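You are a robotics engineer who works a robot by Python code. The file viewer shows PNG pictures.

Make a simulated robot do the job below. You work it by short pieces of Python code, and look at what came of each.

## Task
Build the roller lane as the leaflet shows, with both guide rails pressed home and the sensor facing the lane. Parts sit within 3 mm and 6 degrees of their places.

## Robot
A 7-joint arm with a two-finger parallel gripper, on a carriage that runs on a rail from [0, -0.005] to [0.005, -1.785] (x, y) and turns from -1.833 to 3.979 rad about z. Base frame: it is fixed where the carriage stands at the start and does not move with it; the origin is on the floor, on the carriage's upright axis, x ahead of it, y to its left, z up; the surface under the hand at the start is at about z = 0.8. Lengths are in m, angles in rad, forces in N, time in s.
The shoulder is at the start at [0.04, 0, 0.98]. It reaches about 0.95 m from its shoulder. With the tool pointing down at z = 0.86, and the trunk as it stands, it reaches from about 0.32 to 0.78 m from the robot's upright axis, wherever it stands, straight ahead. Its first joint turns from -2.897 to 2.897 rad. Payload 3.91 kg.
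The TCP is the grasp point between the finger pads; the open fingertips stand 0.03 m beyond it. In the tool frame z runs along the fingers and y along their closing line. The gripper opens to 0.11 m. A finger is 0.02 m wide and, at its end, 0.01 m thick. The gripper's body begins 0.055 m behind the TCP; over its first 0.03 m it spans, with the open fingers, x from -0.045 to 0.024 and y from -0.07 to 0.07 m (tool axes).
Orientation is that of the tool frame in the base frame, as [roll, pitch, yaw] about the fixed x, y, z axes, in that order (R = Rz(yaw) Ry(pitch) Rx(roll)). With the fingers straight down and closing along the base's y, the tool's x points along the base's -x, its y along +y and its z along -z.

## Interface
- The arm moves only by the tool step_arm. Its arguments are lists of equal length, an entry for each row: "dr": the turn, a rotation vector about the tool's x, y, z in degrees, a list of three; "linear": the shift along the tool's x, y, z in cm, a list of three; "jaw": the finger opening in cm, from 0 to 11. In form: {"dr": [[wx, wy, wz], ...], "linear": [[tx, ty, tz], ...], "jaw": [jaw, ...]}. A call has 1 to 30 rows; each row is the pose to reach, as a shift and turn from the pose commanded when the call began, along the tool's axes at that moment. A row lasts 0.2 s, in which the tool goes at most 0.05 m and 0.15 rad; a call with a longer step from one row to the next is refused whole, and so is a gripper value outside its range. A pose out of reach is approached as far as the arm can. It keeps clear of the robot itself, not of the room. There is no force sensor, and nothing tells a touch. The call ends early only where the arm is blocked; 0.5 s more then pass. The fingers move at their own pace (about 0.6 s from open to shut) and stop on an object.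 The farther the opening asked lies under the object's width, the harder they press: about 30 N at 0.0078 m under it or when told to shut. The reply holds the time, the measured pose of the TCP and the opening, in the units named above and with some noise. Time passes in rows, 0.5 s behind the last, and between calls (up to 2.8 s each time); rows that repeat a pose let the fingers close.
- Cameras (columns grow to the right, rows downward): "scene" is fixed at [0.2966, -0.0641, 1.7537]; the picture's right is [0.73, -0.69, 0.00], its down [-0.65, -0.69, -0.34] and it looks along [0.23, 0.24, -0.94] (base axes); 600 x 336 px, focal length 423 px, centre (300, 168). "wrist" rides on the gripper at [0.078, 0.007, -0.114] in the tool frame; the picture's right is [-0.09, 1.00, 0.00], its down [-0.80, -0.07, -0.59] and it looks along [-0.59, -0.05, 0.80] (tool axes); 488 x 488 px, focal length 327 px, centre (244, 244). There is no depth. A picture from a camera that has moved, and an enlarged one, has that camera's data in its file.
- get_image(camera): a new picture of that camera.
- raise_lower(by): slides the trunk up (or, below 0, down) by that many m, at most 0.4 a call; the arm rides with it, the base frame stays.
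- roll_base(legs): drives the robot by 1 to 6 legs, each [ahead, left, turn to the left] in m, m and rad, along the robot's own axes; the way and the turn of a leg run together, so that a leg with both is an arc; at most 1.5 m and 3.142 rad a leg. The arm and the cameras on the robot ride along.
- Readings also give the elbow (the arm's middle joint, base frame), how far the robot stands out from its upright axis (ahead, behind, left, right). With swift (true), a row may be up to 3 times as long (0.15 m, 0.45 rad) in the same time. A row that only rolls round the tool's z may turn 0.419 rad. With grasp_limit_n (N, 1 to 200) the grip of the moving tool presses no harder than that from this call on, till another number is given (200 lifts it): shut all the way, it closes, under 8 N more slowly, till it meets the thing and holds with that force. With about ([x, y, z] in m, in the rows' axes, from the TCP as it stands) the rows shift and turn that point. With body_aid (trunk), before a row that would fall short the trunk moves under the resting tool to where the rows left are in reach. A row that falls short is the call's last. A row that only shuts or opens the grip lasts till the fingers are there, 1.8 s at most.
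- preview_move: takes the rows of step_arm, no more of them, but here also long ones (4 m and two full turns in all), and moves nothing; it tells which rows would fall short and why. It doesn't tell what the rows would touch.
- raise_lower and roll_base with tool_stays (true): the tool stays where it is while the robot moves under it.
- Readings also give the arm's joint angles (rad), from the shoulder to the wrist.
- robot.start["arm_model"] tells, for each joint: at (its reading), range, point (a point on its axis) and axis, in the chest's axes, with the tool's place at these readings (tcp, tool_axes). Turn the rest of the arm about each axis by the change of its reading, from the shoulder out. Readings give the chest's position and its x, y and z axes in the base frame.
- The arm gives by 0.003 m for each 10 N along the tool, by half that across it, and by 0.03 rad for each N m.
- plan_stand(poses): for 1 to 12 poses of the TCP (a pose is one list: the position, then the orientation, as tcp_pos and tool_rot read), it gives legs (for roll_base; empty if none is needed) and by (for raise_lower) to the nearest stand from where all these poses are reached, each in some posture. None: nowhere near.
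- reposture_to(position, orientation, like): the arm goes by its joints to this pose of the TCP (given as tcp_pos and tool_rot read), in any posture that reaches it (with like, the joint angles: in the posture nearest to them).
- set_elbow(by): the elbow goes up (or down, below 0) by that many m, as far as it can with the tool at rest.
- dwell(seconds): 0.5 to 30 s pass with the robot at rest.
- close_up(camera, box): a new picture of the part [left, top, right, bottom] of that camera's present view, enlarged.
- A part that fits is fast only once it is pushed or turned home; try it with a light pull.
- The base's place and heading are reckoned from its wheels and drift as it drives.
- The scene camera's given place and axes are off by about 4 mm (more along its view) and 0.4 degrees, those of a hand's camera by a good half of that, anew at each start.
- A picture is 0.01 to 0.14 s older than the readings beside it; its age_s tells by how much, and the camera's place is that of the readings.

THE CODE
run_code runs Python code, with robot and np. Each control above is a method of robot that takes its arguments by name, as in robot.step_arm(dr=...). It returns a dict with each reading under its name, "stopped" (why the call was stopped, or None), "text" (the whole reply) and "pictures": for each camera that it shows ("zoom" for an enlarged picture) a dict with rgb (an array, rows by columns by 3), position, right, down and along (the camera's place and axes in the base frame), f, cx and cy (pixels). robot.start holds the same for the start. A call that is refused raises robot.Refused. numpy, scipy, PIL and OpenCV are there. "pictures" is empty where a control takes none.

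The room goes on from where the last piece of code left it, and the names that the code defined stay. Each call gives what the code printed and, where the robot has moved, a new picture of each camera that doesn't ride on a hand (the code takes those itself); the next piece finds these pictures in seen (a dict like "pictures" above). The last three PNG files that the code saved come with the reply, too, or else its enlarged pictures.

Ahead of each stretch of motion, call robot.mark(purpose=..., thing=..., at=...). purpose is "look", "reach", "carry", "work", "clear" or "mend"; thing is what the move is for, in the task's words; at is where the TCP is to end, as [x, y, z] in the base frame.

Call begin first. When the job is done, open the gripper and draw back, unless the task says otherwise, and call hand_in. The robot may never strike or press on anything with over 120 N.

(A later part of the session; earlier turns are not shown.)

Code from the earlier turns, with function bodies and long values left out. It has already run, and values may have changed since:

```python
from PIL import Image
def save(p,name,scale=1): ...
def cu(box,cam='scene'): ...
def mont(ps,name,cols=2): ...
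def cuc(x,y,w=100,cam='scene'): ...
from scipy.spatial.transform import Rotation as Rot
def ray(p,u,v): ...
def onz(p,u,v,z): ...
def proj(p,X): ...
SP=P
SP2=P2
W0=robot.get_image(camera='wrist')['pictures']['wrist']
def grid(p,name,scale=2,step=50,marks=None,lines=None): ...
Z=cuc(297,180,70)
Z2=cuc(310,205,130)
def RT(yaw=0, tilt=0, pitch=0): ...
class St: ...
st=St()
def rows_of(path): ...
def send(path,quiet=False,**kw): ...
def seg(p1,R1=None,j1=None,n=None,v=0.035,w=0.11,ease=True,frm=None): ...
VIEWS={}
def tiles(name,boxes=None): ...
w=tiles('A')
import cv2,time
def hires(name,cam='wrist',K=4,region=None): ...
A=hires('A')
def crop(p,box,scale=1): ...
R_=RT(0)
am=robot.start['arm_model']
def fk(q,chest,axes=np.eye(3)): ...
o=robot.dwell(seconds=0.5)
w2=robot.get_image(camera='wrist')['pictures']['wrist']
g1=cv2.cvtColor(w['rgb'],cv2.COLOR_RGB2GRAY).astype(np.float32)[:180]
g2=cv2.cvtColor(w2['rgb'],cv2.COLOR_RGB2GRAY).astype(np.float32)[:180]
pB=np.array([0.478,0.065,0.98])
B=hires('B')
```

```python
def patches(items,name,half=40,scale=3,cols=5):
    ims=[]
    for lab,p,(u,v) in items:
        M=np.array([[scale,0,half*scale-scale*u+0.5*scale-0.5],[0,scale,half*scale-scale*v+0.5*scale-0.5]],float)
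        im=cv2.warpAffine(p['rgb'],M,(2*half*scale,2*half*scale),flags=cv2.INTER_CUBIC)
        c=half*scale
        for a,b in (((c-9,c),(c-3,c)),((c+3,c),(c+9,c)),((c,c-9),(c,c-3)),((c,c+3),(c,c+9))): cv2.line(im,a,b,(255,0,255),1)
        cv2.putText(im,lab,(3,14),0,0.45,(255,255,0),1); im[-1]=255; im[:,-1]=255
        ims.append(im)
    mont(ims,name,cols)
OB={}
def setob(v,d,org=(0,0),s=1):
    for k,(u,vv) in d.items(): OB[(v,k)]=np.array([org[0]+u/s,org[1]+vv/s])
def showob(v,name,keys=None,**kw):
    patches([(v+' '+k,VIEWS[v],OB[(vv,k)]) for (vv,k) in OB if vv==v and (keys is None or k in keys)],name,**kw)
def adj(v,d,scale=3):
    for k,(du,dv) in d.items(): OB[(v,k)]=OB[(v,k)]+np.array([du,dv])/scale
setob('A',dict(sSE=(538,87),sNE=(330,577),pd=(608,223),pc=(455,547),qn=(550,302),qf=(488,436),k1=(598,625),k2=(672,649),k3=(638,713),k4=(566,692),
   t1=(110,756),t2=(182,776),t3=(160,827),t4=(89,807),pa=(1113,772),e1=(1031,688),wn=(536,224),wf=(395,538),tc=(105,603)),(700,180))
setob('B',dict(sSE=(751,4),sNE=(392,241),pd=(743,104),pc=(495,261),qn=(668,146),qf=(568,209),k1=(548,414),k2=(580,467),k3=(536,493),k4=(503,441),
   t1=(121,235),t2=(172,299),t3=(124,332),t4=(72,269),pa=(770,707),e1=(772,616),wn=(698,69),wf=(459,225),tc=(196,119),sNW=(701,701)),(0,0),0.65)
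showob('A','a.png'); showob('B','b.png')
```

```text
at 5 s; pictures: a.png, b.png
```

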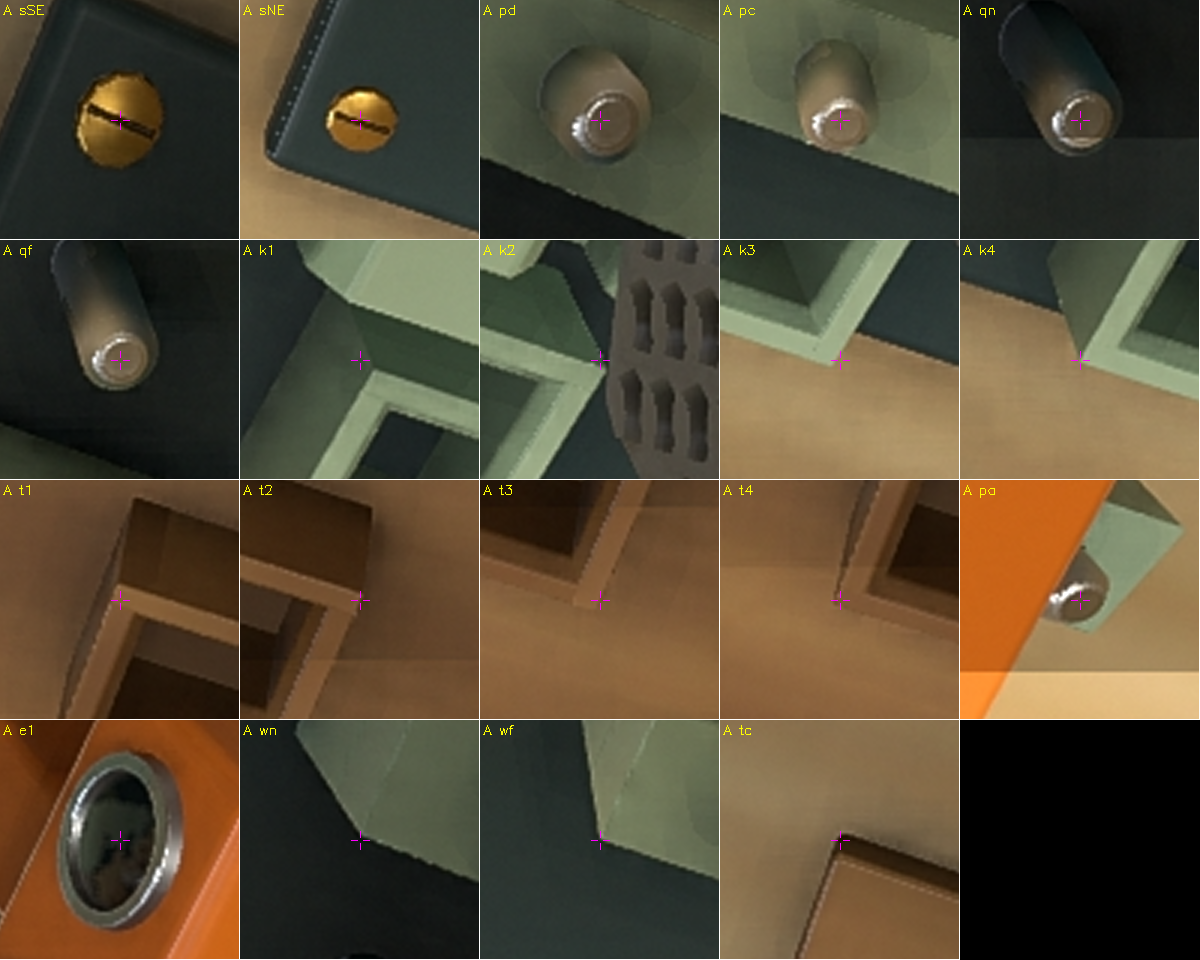

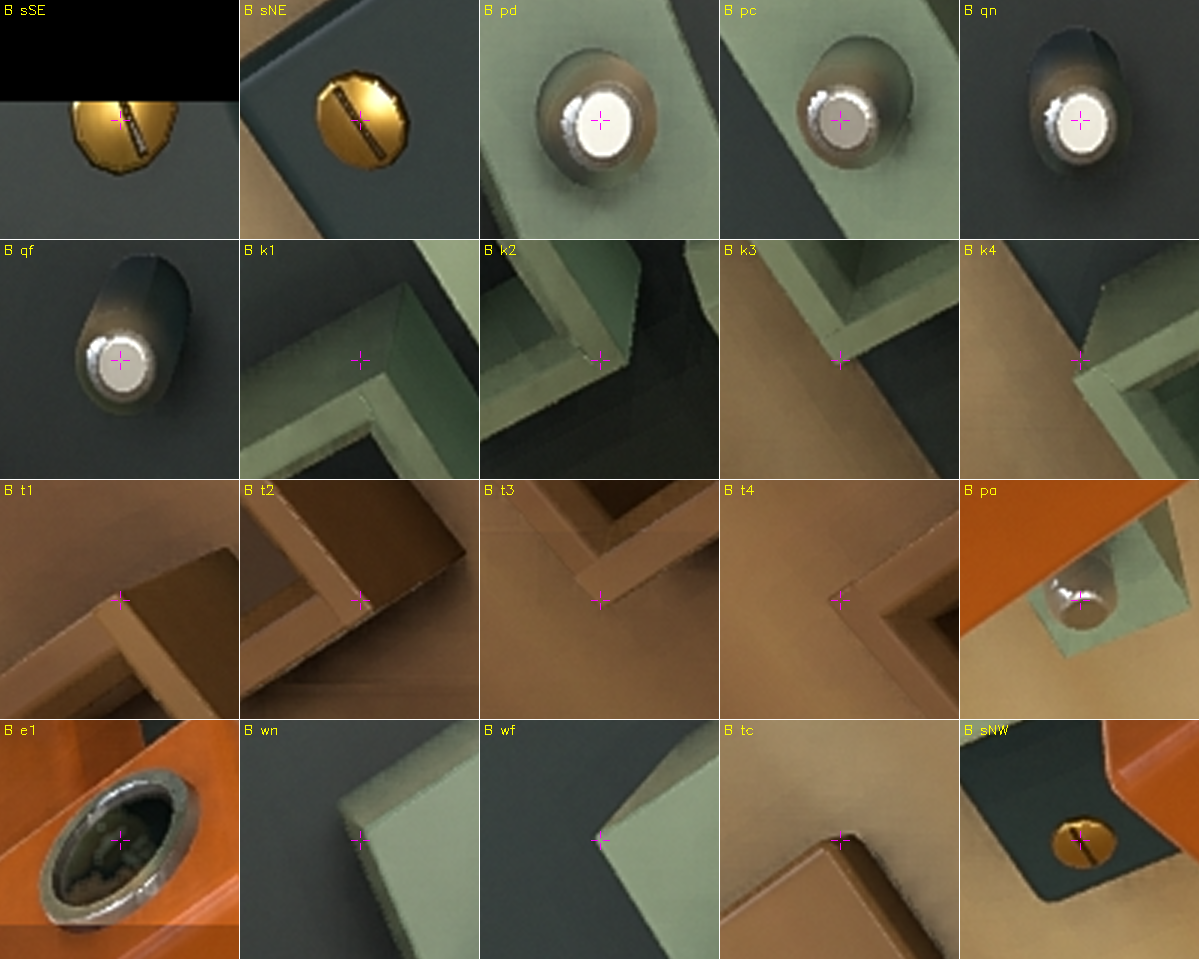

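```python
adj('A',dict(sSE=(1,1),sNE=(1,3),pd=(11,3),pc=(2,5),qn=(7,1),qf=(3,0),k1=(13,7),k2=(6,8),k3=(-6,7),k4=(1,4),t1=(1,-15),t2=(4,-3),t3=(-3,11),t4=(-2,-1),pa=(-3,3),e1=(-7,1),wn=(3,-5),wf=(1,-2),tc=(-1,16)))
adj('B',dict(sSE=(5,-9),sNE=(0,3),pd=(4,4),pc=(2,2),qn=(2,3),qf=(3,5),k1=(25,12),k2=(28,4),k3=(-4,5),k4=(-7,18),t1=(-4,-7),t2=(12,8),t3=(1,9),t4=(-12,0),pa=(2,7),e1=(-5,10),wn=(-2,-2),wf=(-4,0),tc=(-10,6),sNW=(4,6)))
def tri(obs):
    Am=np.zeros((3,3)); b=np.zeros(3)
    for p,uv in obs:
        o,d=ray(p,*uv); M=np.eye(3)-np.outer(d,d); Am+=M; b+=M@o
    X=np.linalg.solve(Am,b)
    return X,[proj(p,X)-uv for p,uv in obs]
keys=sorted({k for v,k in OB})
for k in keys:
    obs=[(VIEWS[v],OB[(v,kk)]) for v,kk in OB if kk==k]
    if len(obs)>1:
        X,r=tri(obs); print(k,X,np.round(r,1).tolist())
for i,p in enumerate(SP+SP2): VIEWS['S%d'%i]=dict(p,cam='scene')
VIEWS['SZ']=dict(Z,cam='scene'); VIEWS['SZ2']=dict(Z2,cam='scene')
setob('S0',dict(sNW=(335,24),sSW=(104,225),pa=(295,73),pb=(150,199),e1=(351,189),k2=(525,262),k3=(566,230)))
setob('S1',dict(sNE=(511,141),pc=(426,150),pd=(280,289),qf=(380,196),qn=(317,256),wf=(457,167)))
setob('S3',dict(t1=(411,296),t2=(374,263),t3=(415,228),t4=(453,264)))
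patches([(v+' '+k,VIEWS[v],OB[(v,k)]) for (v,k) in OB if v[0]=='S'],'a.png',half=20,scale=6)
```

```text
e1 [0.4763 0.1503 0.8789] [[1.3, 0.0], [-1.0, -0.8]]
k1 [0.5137 0.076  0.8337] [[1.6, -0.7], [-2.0, -0.6]]
k2 [0.5135 0.0961 0.8343] [[1.5, -0.5], [-1.8, -0.6]]
k3 [0.5328 0.0954 0.8364] [[1.1, -0.5], [-1.4, -0.4]]
k4 [0.5326 0.075  0.8369] [[1.5, -0.7], [-2.0, -0.4]]
pa [0.4957 0.2002 0.8611] [[0.3, 0.0], [-0.3, -0.3]]
pc [0.4979 0.0258 0.8555] [[1.3, -0.7], [-1.9, -0.4]]
pd [0.4257 0.0257 0.8553] [[0.7, -0.3], [-0.8, -0.4]]
qf [0.4772 0.0267 0.8376] [[1.4, -0.7], [-1.9, -0.6]]
qn [0.4461 0.0266 0.8379] [[0.9, -0.4], [-1.1, -0.4]]
sNE [0.5322 0.0106 0.8161] [[1.8, -1.3], [-3.0, -0.4]]
sSE [0.4122 0.0104 0.8154] [[1.5, -0.7], [-1.8, -0.7]]
t1 [ 0.5952 -0.0298  0.829 ] [[1.4, -1.6], [-3.4, 0.2]]
t2 [ 0.5953 -0.0087  0.83  ] [[1.7, -1.8], [-3.8, 0.2]]
t3 [ 0.6177 -0.0092  0.8282] [[1.5, -1.7], [-3.5, 0.4]]
t4 [ 0.6174 -0.0304  0.827 ] [[1.0, -1.2], [-2.6, 0.3]]
tc [ 0.5628 -0.0421  0.8123] [[1.7, -1.6], [-3.7, -0.2]]
wf [0.5039 0.0145 0.8458] [[1.4, -0.9], [-2.2, -0.4]]
wn [0.4319 0.0146 0.845 ] [[0.5, -0.2], [-0.7, -0.3]]
at 5 s; pictures: a.png
```

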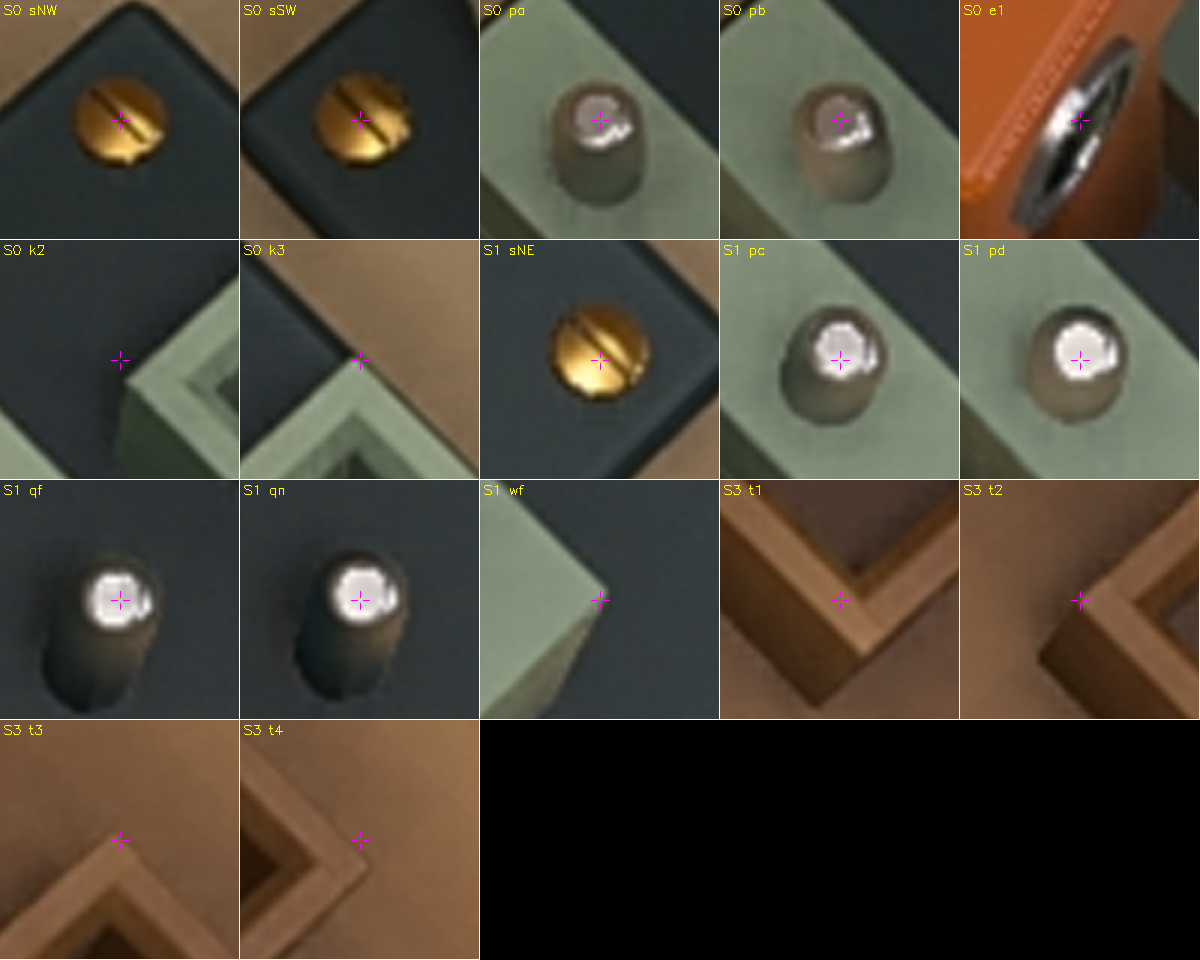

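```python
adj('S0',dict(sNW=(0,-4),sSW=(3,-4),pa=(-2,-4),pb=(-4,-4),e1=(-3,15),k2=(5,22),k3=(-2,-3)),6)
adj('S1',dict(sNE=(-1,-12),pc=(-2,-11),pd=(-1,-10),qf=(-7,-2),qn=(-1,-7),wf=(9,-9)),6)
adj('S3',dict(t1=(24,54),t2=(1,-1),t3=(-1,-10),t4=(11,29)),6)
robot.mark(purpose='reach',thing='sensor',at=[0.483,0.161,0.905])
send(seg([0.483,0.161,0.95],RT(105),6.0))
C=hires('C')
print(st.mR.T@(C['position']-st.mp), st.mR.T@C['right'],st.mR.T@C['down'],st.mR.T@C['along'])
print(fk(st.out['joint angles'],st.out['chest position'])[0], st.out['joint angles'])
save(crop(C,[0,0,1952,1220],0.65),'a.png')
```

```text
t 6.6 cmd [0.483 0.161 0.95 ] err mm [-0.4 -0.2 -0.5] rot err deg [-0.12  0.24  0.23] grip 0.0598 stopped None
[ 0.0784  0.0069 -0.1132] [-0.0871  0.9962 -0.0004] [-0.8001 -0.0701 -0.5958] [-0.5936 -0.0517  0.8031]
[0.4845 0.1624 0.9482] [-0.058, 0.337, 0.351, 1.859, -0.136, 0.974, -1.368]
at 7 s; pictures: scene, a.png
```

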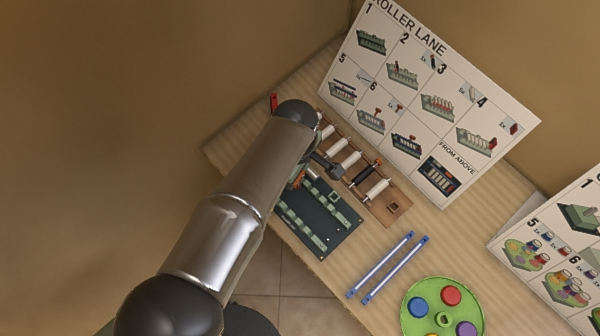

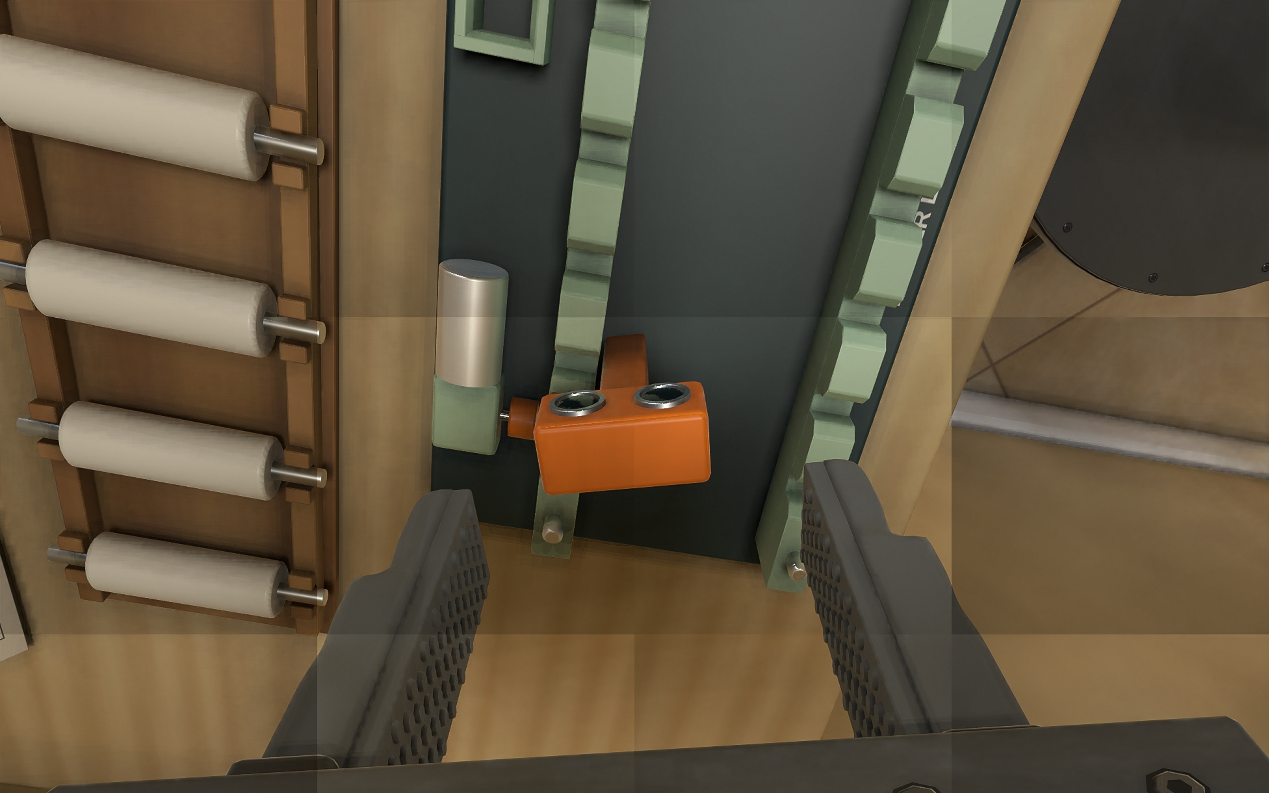

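```python
setob('C',dict(pa=(553,533),pb=(797,572),e1=(662,395),e2=(578,403),k2=(547,66),k3=(453,47),a4=(320,152),a3=(321,331),a2=(323,477),a1=(324,596),
  sb1=(605,337),sb2=(645,334),wa1=(531,554),wa2=(570,558),wb1=(767,588)),(0,0),0.65)
setob('B',dict(a6=(352,375),a5=(433,487),a4=(503,584),a3=(562,668),a2=(614,740),e2=(725,650),wa1=(762,719),wa2=(793,708),sb2=(747,540)),(0,0),0.65)
setob('A',dict(a6=(370,722),a5=(517,772),a4=(657,820),sb2=(931,582),wa2=(1146,748),wa1=(1116,782)),(700,180))
showob('C','a.png')
patches([(v+' '+k,VIEWS[v],OB[(v,k)]) for v,ks in (('B','a6 a5 a4 a3 a2 e2 wa1 wa2 sb2'),('A','a6 a5 a4 sb2 wa2 wa1')) for k in ks.split()],'b.png')
```

```text
at 7 s; pictures: a.png, b.png
```

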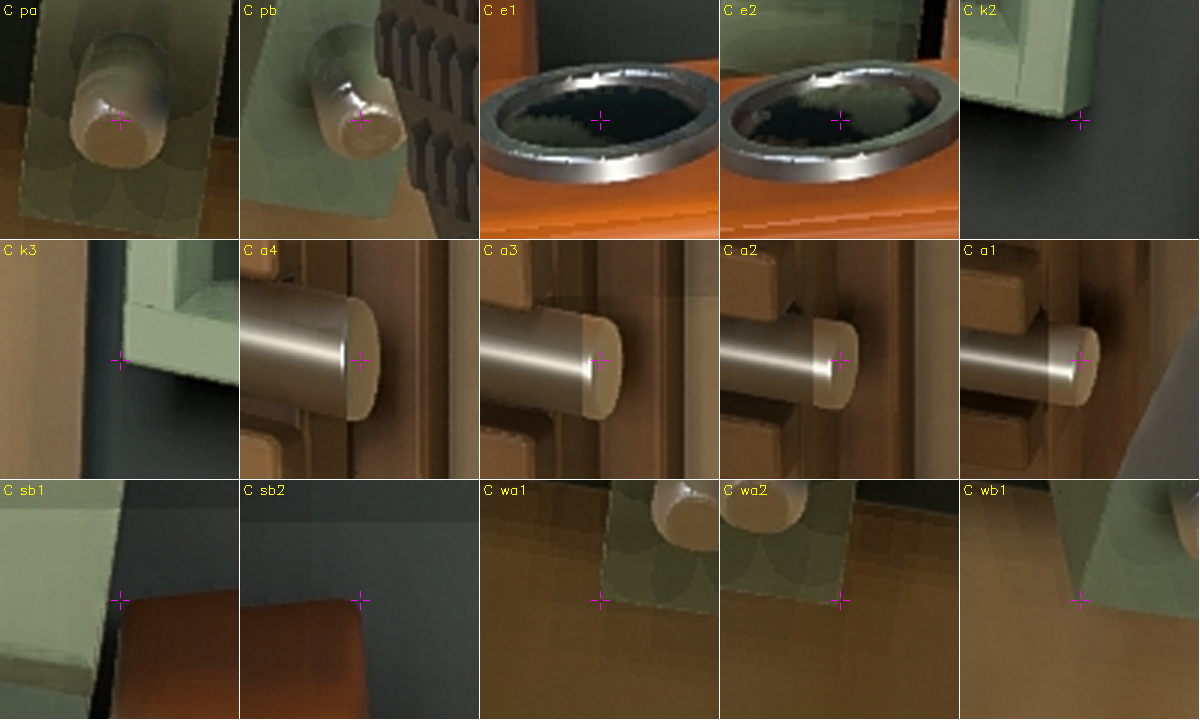

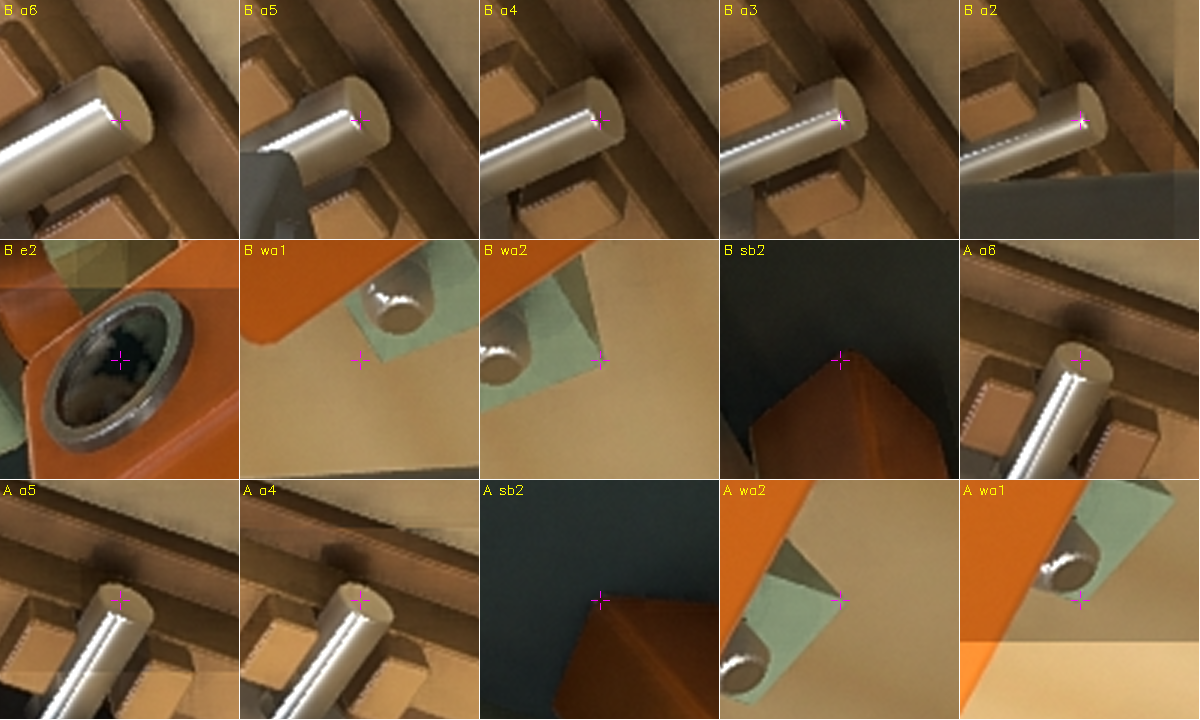

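```python
adj('C',dict(pa=(-5,18),pb=(8,13),e1=(0,-7),e2=(-4,-8),k2=(-17,-2),k3=(3,-3),a4=(1,-1),a3=(6,8),a2=(3,5),a1=(6,6),sb1=(2,-1),sb2=(-2,-3),wa1=(0,-2),wa2=(-1,6)))
adj('B',dict(a6=(7,-15),a5=(6,-8),a4=(4,-9),a3=(8,-10),a2=(10,-8),e2=(-5,7),wa1=(25,2),wa2=(4,5),sb2=(16,-14),pa=(1,6)))
adj('A',dict(a6=(4,4),a5=(5,3),a4=(6,1),sb2=(2,-6),wa2=(1,0),wa1=(5,1),pa=(5,4)))
from scipy.optimize import least_squares
def camR(p):
    M=np.stack([p['right'],p['down'],p['along']],1); U,_,Vt=np.linalg.svd(M); return U@Vt
MP=np.array([0.0784,0.0070,-0.1137]); MR=camR(dict(right=[-0.0875,0.9962,0.0],down=[-0.8009,-0.0703,-0.5947],along=[-0.5924,-0.0520,0.8040]))
def basepose(p,mode):
    if p['cam']=='scene' or mode=='cam': return np.array(p['position']),camR(p)
    tp,tR=p[mode]; return tp+tR@MP,tR@MR
def corr(p,d,dv=None,mode='cam'):
    o,Rc=basepose(p,mode)
    if dv is not None: d=d+dv
    q=dict(p); o=o+Rc@d[:3]; Rc=Rc@Rot.from_rotvec(d[3:]).as_matrix()
    q['position']=o; q['right'],q['down'],q['along']=Rc.T; return q
LEVEL=[['pa','pb','pc','pd'],['sSE','sNE','sNW','sSW'],['k1','k2','k3','k4'],['t1','t2','t3','t4'],['qn','qf'],['wn','wf','wa1','wa2','wb1'],['a1','a2','a3','a4','a5','a6'],['e1','e2']]
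def BA(mode='cam',sv=(0.0003,0.0008),verbose=True):
    keys=sorted({k for v,k in OB}); lev={k for g in LEVEL for k in g}
    keys=[k for k in keys if sum(1 for v,kk in OB if kk==k)>1 or k in lev]
    wv=sorted({v for v,k in OB if VIEWS[v]['cam']=='wrist'})
    X0=[]
    for k in keys:
        obs=[(VIEWS[v],OB[(v,kk)]) for v,kk in OB if kk==k]
        X0.append(tri(obs)[0] if len(obs)>1 else onz(obs[0][0],*obs[0][1],0.83))
    x0=np.r_[np.zeros(12+6*len(wv)),np.ravel(X0)]
    byv={}
    for (v,k),uv in OB.items():
        if k in keys: byv.setdefault(v,[]).append((keys.index(k),uv))
    def f(x,ret=False):
        m,s=x[:6],x[6:12]; dv=x[12:12+6*len(wv)].reshape(-1,6); X=x[12+6*len(wv):].reshape(-1,3)
        r=[];det={};cams={}
        for v,L in byv.items():
            p=VIEWS[v]
            q=corr(p,s) if p['cam']=='scene' else corr(p,m,dv[wv.index(v)],mode)
            e=proj(q,X[[i for i,_ in L]])-np.array([uv for _,uv in L]); r.append(e.ravel()/(0.7 if p['cam']=='scene' else 1.0)); det[v]=e; cams[v]=q
        r+= [m[:3]/0.002,m[3:]/0.004,s[:3]/0.005,s[3:]/0.007,dv[:,:3].ravel()/sv[0],dv[:,3:].ravel()/sv[1]]
        for g in LEVEL:
            zz=np.array([X[keys.index(k),2] for k in g if k in keys])
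            if len(zz)>1: r.append((zz-zz.mean())/0.0001)
        if ret: return m,s,dv,X,det,cams
        return np.concatenate(r)
    sol=least_squares(f,x0,x_scale=0.001,loss='soft_l1',f_scale=2)
    m,s,dv,X,det,cams=f(sol.x,True)
    if verbose:
        print(mode,'cost',round(sol.cost,1),'mount',m[:3]*1000,np.degrees(m[3:]),'scene',s[:3]*1000,np.degrees(s[3:]))
        for v,d in zip(wv,dv): print(' ',v,(d[:3]*1000).round(2),np.degrees(d[3:]).round(3),'rms',np.sqrt((det[v]**2).mean()).round(2))
    return dict(m=m,s=s,dv=dict(zip(wv,dv)),X=dict(zip(keys,X)),det=det,cams=cams,mode=mode)
res={md:BA(md) for md in ('cam','meas','cmd')}
for k in res['cam']['X']: print(k,*[res[md]['X'][k] for md in res])
```

```text
cam cost 24.8 mount [-1.2218  0.5798  0.6853] [ 0.4304 -0.1897  0.0156] scene [-2.4865 -3.7726 -0.098 ] [ 0.0278 -0.6803 -0.1636]
  A [-0.07  0.03 -0.05] [-0.006  0.02  -0.057] rms 0.51
  B [ 0.06 -0.18  0.3 ] [0.01  0.017 0.01 ] rms 0.47
  C [-0.02  0.15 -0.21] [ 0.008 -0.049  0.043] rms 0.52
meas cost 27.1 mount [ 0.0777 -0.0367 -0.5041] [ 0.35   -0.2817  0.068 ] scene [-1.409  -1.864   2.9288] [ 0.082  -0.7224 -0.0371]
  A [ 0.13  0.28 -0.01] [-0.028  0.015 -0.009] rms 0.52
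  B [-0.11 -0.82 -0.1 ] [ 0.063  0.017 -0.038] rms 0.44
  C [-0.02  0.25  0.09] [-0.015 -0.046  0.055] rms 0.53
cmd cost 18.4 mount [0.1703 0.1318 0.5362] [ 0.3766 -0.4166 -0.0755] scene [-1.0971 -2.7164 -1.3923] [ 0.1054 -0.7381 -0.129 ]
  A [ 0.03 -0.08  0.11] [ 0.022 -0.001  0.013] rms 0.48
  B [-0.07  0.11 -0.17] [-0.017 -0.01  -0.041] rms 0.36
  C [ 0.05 -0.03  0.07] [ 0.007 -0.001  0.022] rms 0.39
a1 [0.5745 0.2632 0.8176] [0.5736 0.2612 0.8197] [0.5759 0.2636 0.8178]
a2 [0.5735 0.2173 0.8176] [0.5724 0.2155 0.8197] [0.5745 0.2174 0.8178]
a3 [0.5722 0.1715 0.8176] [0.571  0.1699 0.8197] [0.573  0.1713 0.8178]
a4 [0.5709 0.1256 0.8176] [0.5696 0.1242 0.8197] [0.5715 0.1253 0.8178]
a5 [0.5697 0.0796 0.8176] [0.5682 0.0785 0.8197] [0.5701 0.0794 0.8178]
a6 [0.5682 0.0338 0.8176] [0.5666 0.033  0.8197] [0.5686 0.0335 0.8178]
e1 [0.4789 0.1535 0.8701] [0.4781 0.1522 0.8718] [0.4791 0.1532 0.8706]
e2 [0.498  0.1587 0.8701] [0.4972 0.1573 0.8718] [0.4982 0.1584 0.8706]
k1 [0.5168 0.0765 0.8247] [0.5156 0.0755 0.8268] [0.517  0.0761 0.8252]
k2 [0.5168 0.0974 0.8247] [0.5157 0.0963 0.8268] [0.517  0.0971 0.8252]
k3 [0.5376 0.0974 0.8247] [0.5364 0.0962 0.8268] [0.5378 0.097  0.8252]
k4 [0.5375 0.0766 0.8247] [0.5362 0.0756 0.8268] [0.5378 0.0762 0.8252]
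pa [0.4999 0.208  0.8488] [0.4991 0.2064 0.8506] [0.5004 0.2081 0.8487]
pb [0.4263 0.2081 0.8488] [0.4259 0.2066 0.8506] [0.4267 0.2082 0.8487]
pc [0.5001 0.0249 0.8488] [0.4989 0.0242 0.8506] [0.5005 0.0246 0.8487]
pd [0.4263 0.0248 0.8488] [0.4257 0.0243 0.8506] [0.4266 0.0245 0.8487]
qf [0.479  0.0258 0.8302] [0.478  0.0253 0.8319] [0.4794 0.0256 0.8299]
qn [0.4472 0.0258 0.8302] [0.4464 0.0253 0.8319] [0.4475 0.0255 0.8299]
sNE [0.5352 0.0091 0.8079] [0.5338 0.0086 0.8099] [0.5356 0.0088 0.8079]
sNW [0.5348 0.2245 0.8079] [0.534  0.2228 0.8099] [0.5354 0.2246 0.8079]
sSE [0.4123 0.009  0.8079] [0.4118 0.0087 0.8099] [0.4127 0.0087 0.8079]
sSW [0.4124 0.2242 0.8079] [0.4121 0.2228 0.8099] [0.4127 0.2243 0.8079]
sb2 [0.4813 0.1585 0.8084] [0.4806 0.1571 0.8106] [0.4818 0.1587 0.808 ]
t1 [ 0.5998 -0.0323  0.8212] [ 0.5979 -0.0328  0.8231] [ 0.6    -0.0327  0.8216]
t2 [ 0.6004 -0.0107  0.8212] [ 0.5986 -0.0113  0.8231] [ 0.6007 -0.0111  0.8216]
t3 [ 0.6221 -0.0113  0.8212] [ 0.6201 -0.012   0.8231] [ 0.6224 -0.0117  0.8216]
t4 [ 0.621  -0.033   0.8212] [ 0.619  -0.0335  0.8231] [ 0.6213 -0.0334  0.8216]
tc [ 0.5659 -0.045   0.8054] [ 0.5641 -0.0452  0.8076] [ 0.5662 -0.0453  0.8057]
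wa1 [0.5056 0.2206 0.8388] [0.5048 0.219  0.8406] [0.5062 0.2211 0.8384]
wa2 [0.4939 0.2204 0.8388] [0.4933 0.2188 0.8406] [0.4946 0.2208 0.8384]
wb1 [0.4313 0.2203 0.8388] [0.4309 0.2188 0.8406] [0.4318 0.2207 0.8384]
wf [0.5062 0.0133 0.8388] [0.505  0.0127 0.8406] [0.5067 0.013  0.8384]
wn [0.4325 0.0133 0.8388] [0.4318 0.0129 0.8406] [0.4329 0.013  0.8384]
at 7 s; pictures: none, as the robot has not moved
```

```python
FIT=res['cmd']
def cam(v):
    p=VIEWS[v] if isinstance(v,str) else v
    if p['cam']=='scene': return corr(p,FIT['s'])
    return corr(p,FIT['m'],FIT['dv'].get(v) if isinstance(v,str) else None,'cmd')
def box(c,size,R=np.eye(3)):
    c=np.array(c); s=np.array(size)/2
    V=[c+R@(s*np.array([i,j,k])) for i in (-1,1) for j in (-1,1) for k in (-1,1)]
    return [(V[a],V[b]) for a in range(8) for b in range(a+1,8) if bin(a^b).count('1')==1]
def Rz(a): return Rot.from_euler('z',a,degrees=True).as_matrix()
def fingerlines(v,w):
    tp,tR=(VIEWS[v] if isinstance(v,str) else v)['cmd']; L=[]
    for s in (-1,1): L+=box(tp+tR@np.array([0,s*(w/2+0.005),0.01]),[0.02,0.01,0.04],tR)
    return L
X=FIT['X']
e=(X['e1']+X['e2'])/2; d=X['e2']-X['e1']; ang=np.degrees(np.arctan2(d[1],d[0])); print(e,ang,np.linalg.norm(d))
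sc=e+Rz(ang)@np.array([0,0.0105,0]); print(sc)
L=box(sc,[0.039,0.017,0.021],Rz(ang))+box([sc[0],sc[1],(0.8065+0.86)/2],[0.012,0.012,0.86-0.8065],Rz(ang))
grid(crop(cam('C'),[500,450,1500,1150]),'a.png',1,100,lines=L+fingerlines('C',0.06))
grid(crop(cam('B'),[500,650,1600,1200]),'b.png',1,100,lines=L+fingerlines('B',0.08))
grid(crop(cam('A'),[1300,650,1952,1200]),'c.png',2,100,lines=L+fingerlines('A',0.095))
```

```text
[0.4886 0.1558 0.8706] 15.094267626009803 0.019851343986437165
[0.4859 0.1659 0.8706]
at 7 s; pictures: a.png, b.png, c.png
```

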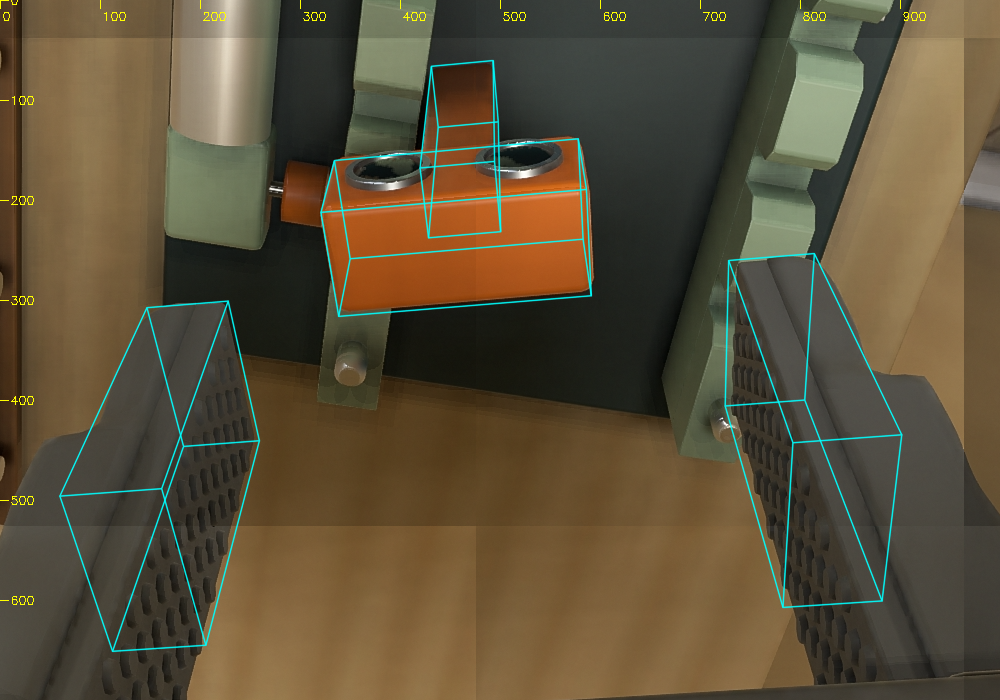

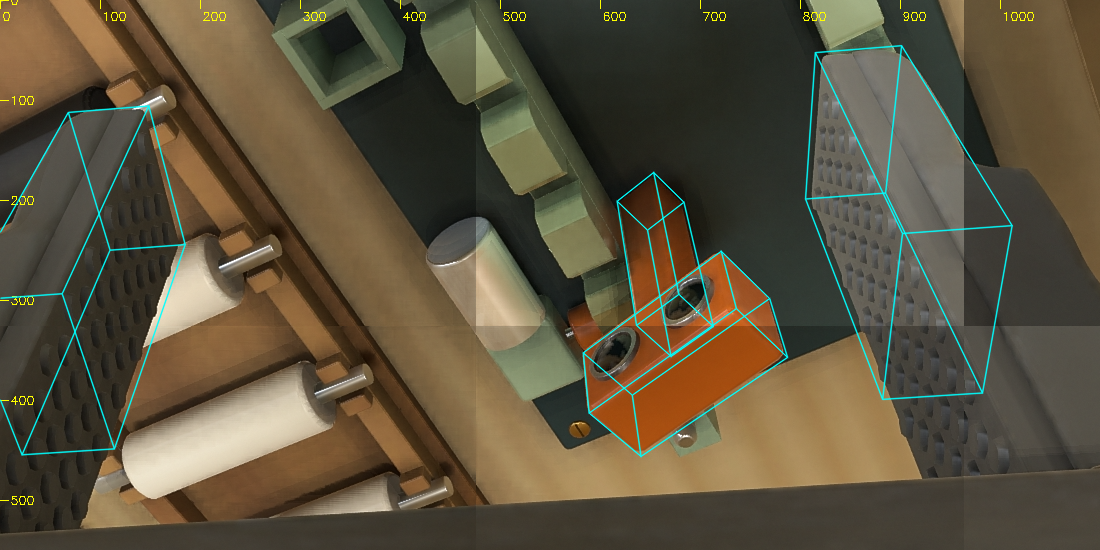

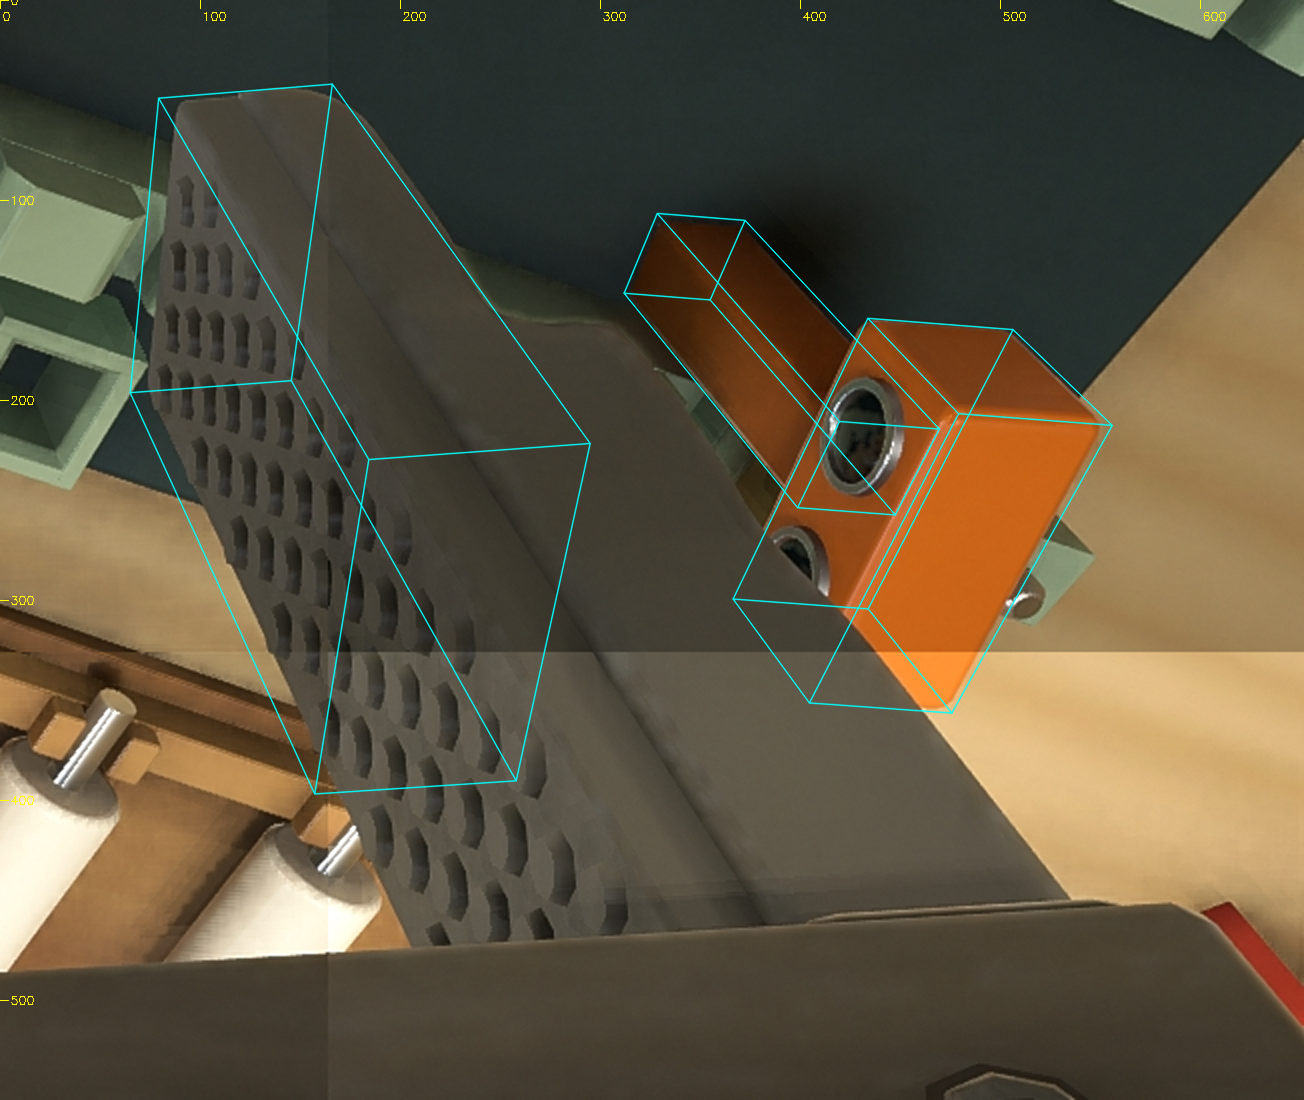

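```python
def rect(v,origin,ex,ey,w,h,res=0.0001,name=None,tick=0.005):
    # orthographic re-projection of a plane: origin is the top-left point, ex to the right, ey downward
    p=cam(v) if (isinstance(v,str) or 'cmd' in v or v.get('cam')=='scene') and not (isinstance(v,dict) and v.get('fixed')) else v
    origin=np.array(origin,float); ex=np.array(ex,float); ey=np.array(ey,float)
    nx,ny=int(round(w/res)),int(round(h/res))
    G=origin+((np.arange(nx)+.5)*res)[None,:,None]*ex+((np.arange(ny)+.5)*res)[:,None,None]*ey
    uv=proj(p,G).astype(np.float32)-0.5
    im=cv2.remap(np.ascontiguousarray(p['rgb']),uv[...,0],uv[...,1],cv2.INTER_CUBIC)
    ax=np.argmax(abs(ex)); ay=np.argmax(abs(ey))
    for a,e,n,hor in ((ax,ex,nx,True),(ay,ey,ny,False)):
        lo,hi=sorted([origin[a],origin[a]+e[a]*n*res])
        for k in range(int(np.ceil(lo/0.001)),int(hi/0.001)+1):
            t=int(round((k*0.001-origin[a])/e[a]/res)); big=k%int(round(tick*1000))==0
            ln=10 if big else 4
            if res>0.00021 and not big: continue
            if hor:
                cv2.line(im,(t,0),(t,ln),(255,255,0),1); cv2.line(im,(t,ny-1),(t,ny-1-ln),(255,255,0),1)
                if k%10==0: cv2.putText(im,str(k),(t-12,23),0,0.4,(255,255,0),1)
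            else:
                cv2.line(im,(0,t),(ln,t),(255,255,0),1); cv2.line(im,(nx-1,t),(nx-1-ln,t),(255,255,0),1)
                if k%10==0: cv2.putText(im,str(k),(12,t+4),0,0.4,(255,255,0),1)
    if name: Image.fromarray(im).save(name)
    return im
# side faces of the walls: y to the right, z up
i1=rect('A',[0.4206,0.03,0.85],[0,1,0],[0,0,-1],0.18,0.05,0.000125)
i2=rect('B',[0.4945,0.03,0.85],[0,1,0],[0,0,-1],0.18,0.05,0.000125)
i3=rect('C',[0.4326,0.03,0.85],[0,1,0],[0,0,-1],0.18,0.05,0.000125)
mont([i1,i2,i3],'a.png',1)
ims=[rect(v,[x,0.03,0.8384],[0,1,0],[1,0,0],0.18,0.026,0.000125) for v,x in (('A',0.4136),('B',0.4136),('C',0.4136),('B',0.4875),('C',0.4875))]
mont(ims,'b.png',1)
ims=[rect(v,[0.596,-0.037,0.8216],[0,1,0],[1,0,0],0.03,0.03,0.0001) for v in ('A','B','S3')]+[rect(v,[0.5125,0.0715,0.8252],[0,1,0],[1,0,0],0.03,0.03,0.0001) for v in ('A','B','SZ2')]
mont(ims,'c.png',3)
```

```text
at 7 s; pictures: a.png, b.png, c.png
```

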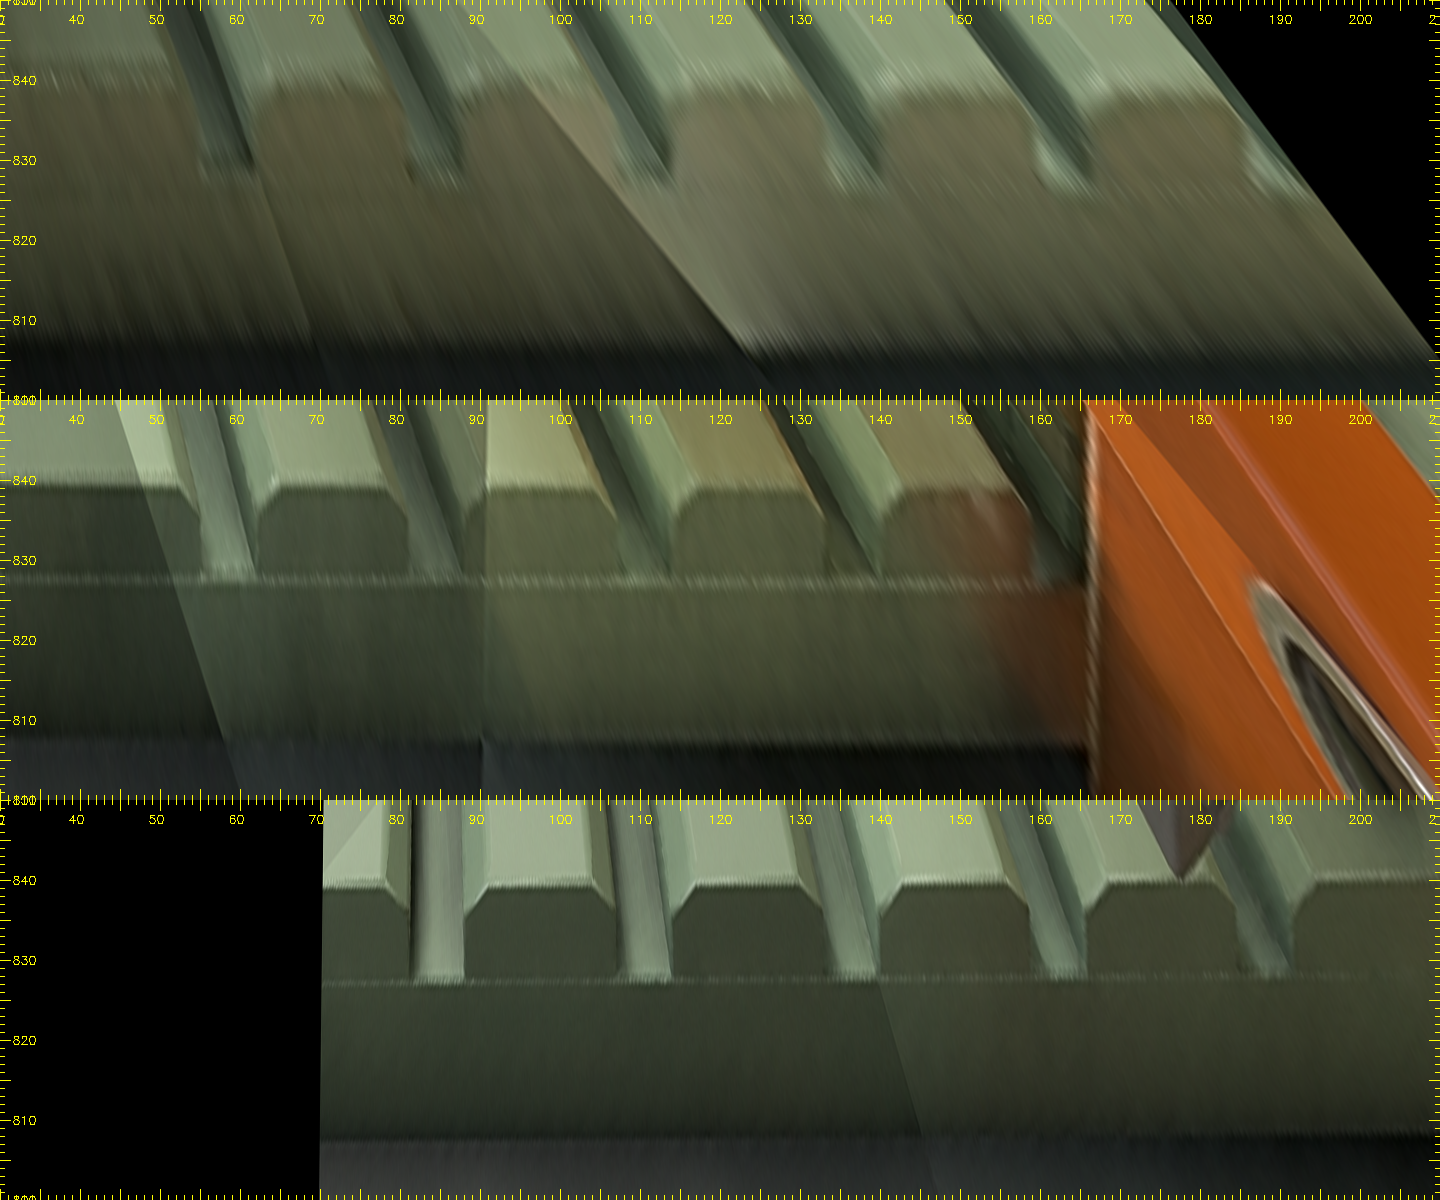

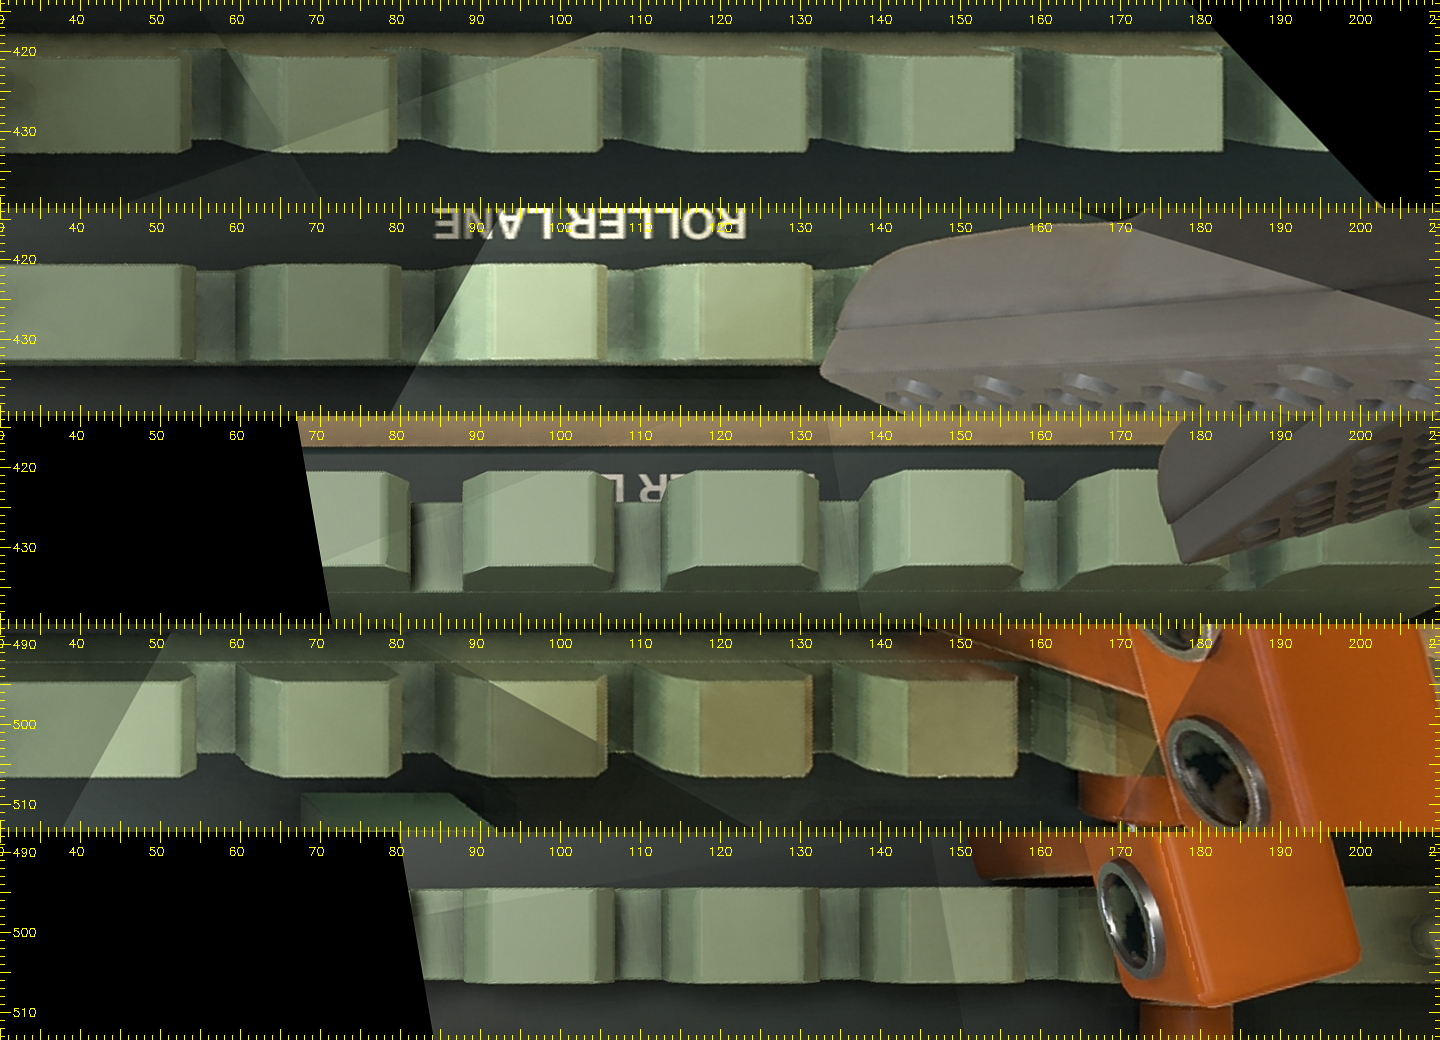

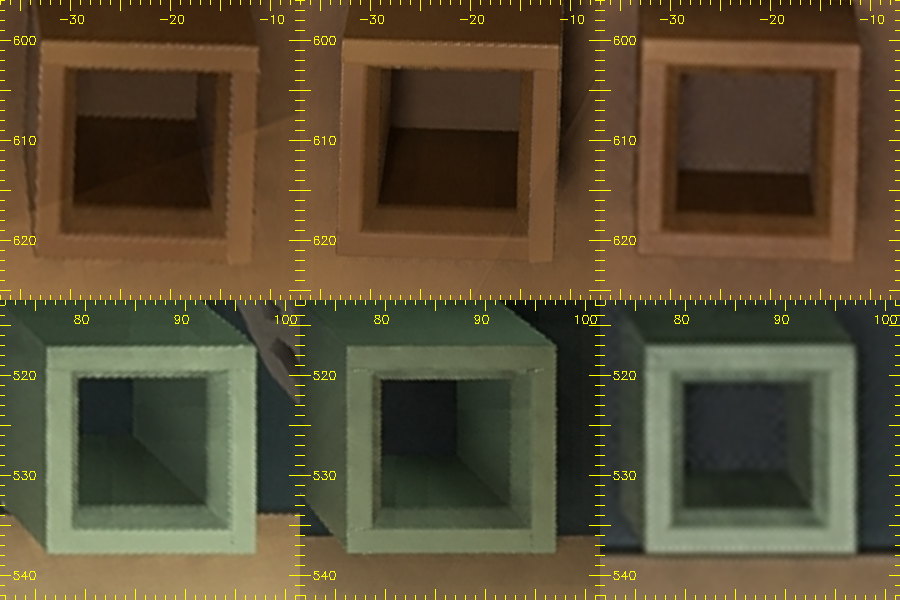

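```python
def hold(j,n=1): return [(st.p.copy(),st.R.copy(),j)]*n
def chain(*legs):
    # legs: dicts of seg arguments, run one behind the other
    path=[]; frm=(st.p,st.R,st.jaw)
    for L in legs:
        s=seg(frm=frm,**L); path+=s; frm=s[-1]
    return path
g=np.array([0.4860,0.1657,0.891])
robot.mark(purpose='reach',thing='sensor',at=g.tolist())
send(seg(g,RT(105.05),5.0,n=4))
send(hold(3.1),grasp_limit_n=25)
D=hires('D',region=[122,0,366,305])
tp,tR=D['cmd']
sc=np.array([0.4859,0.1658,0.8706])
L=box(sc,[0.039,0.017,0.021],Rz(ang))+box([sc[0],sc[1],(0.8065+0.86)/2],[0.012,0.012,0.86-0.8065],Rz(ang))
grid(crop(cam('D'),[500,300,1500,1150]),'a.png',1,100,lines=L)
```

```text
t 8.1 cmd [0.486  0.1657 0.891 ] err mm [ 0.2  0.1 -0.9] rot err deg [-0.   -0.21  0.12] grip 0.0501 stopped None
t 9.1 cmd [0.486  0.1657 0.891 ] err mm [-1.1  0.2 -2.2] rot err deg [-0.06 -0.23  0.12] grip 0.0388 stopped None
at 9 s; pictures: scene, a.png
```

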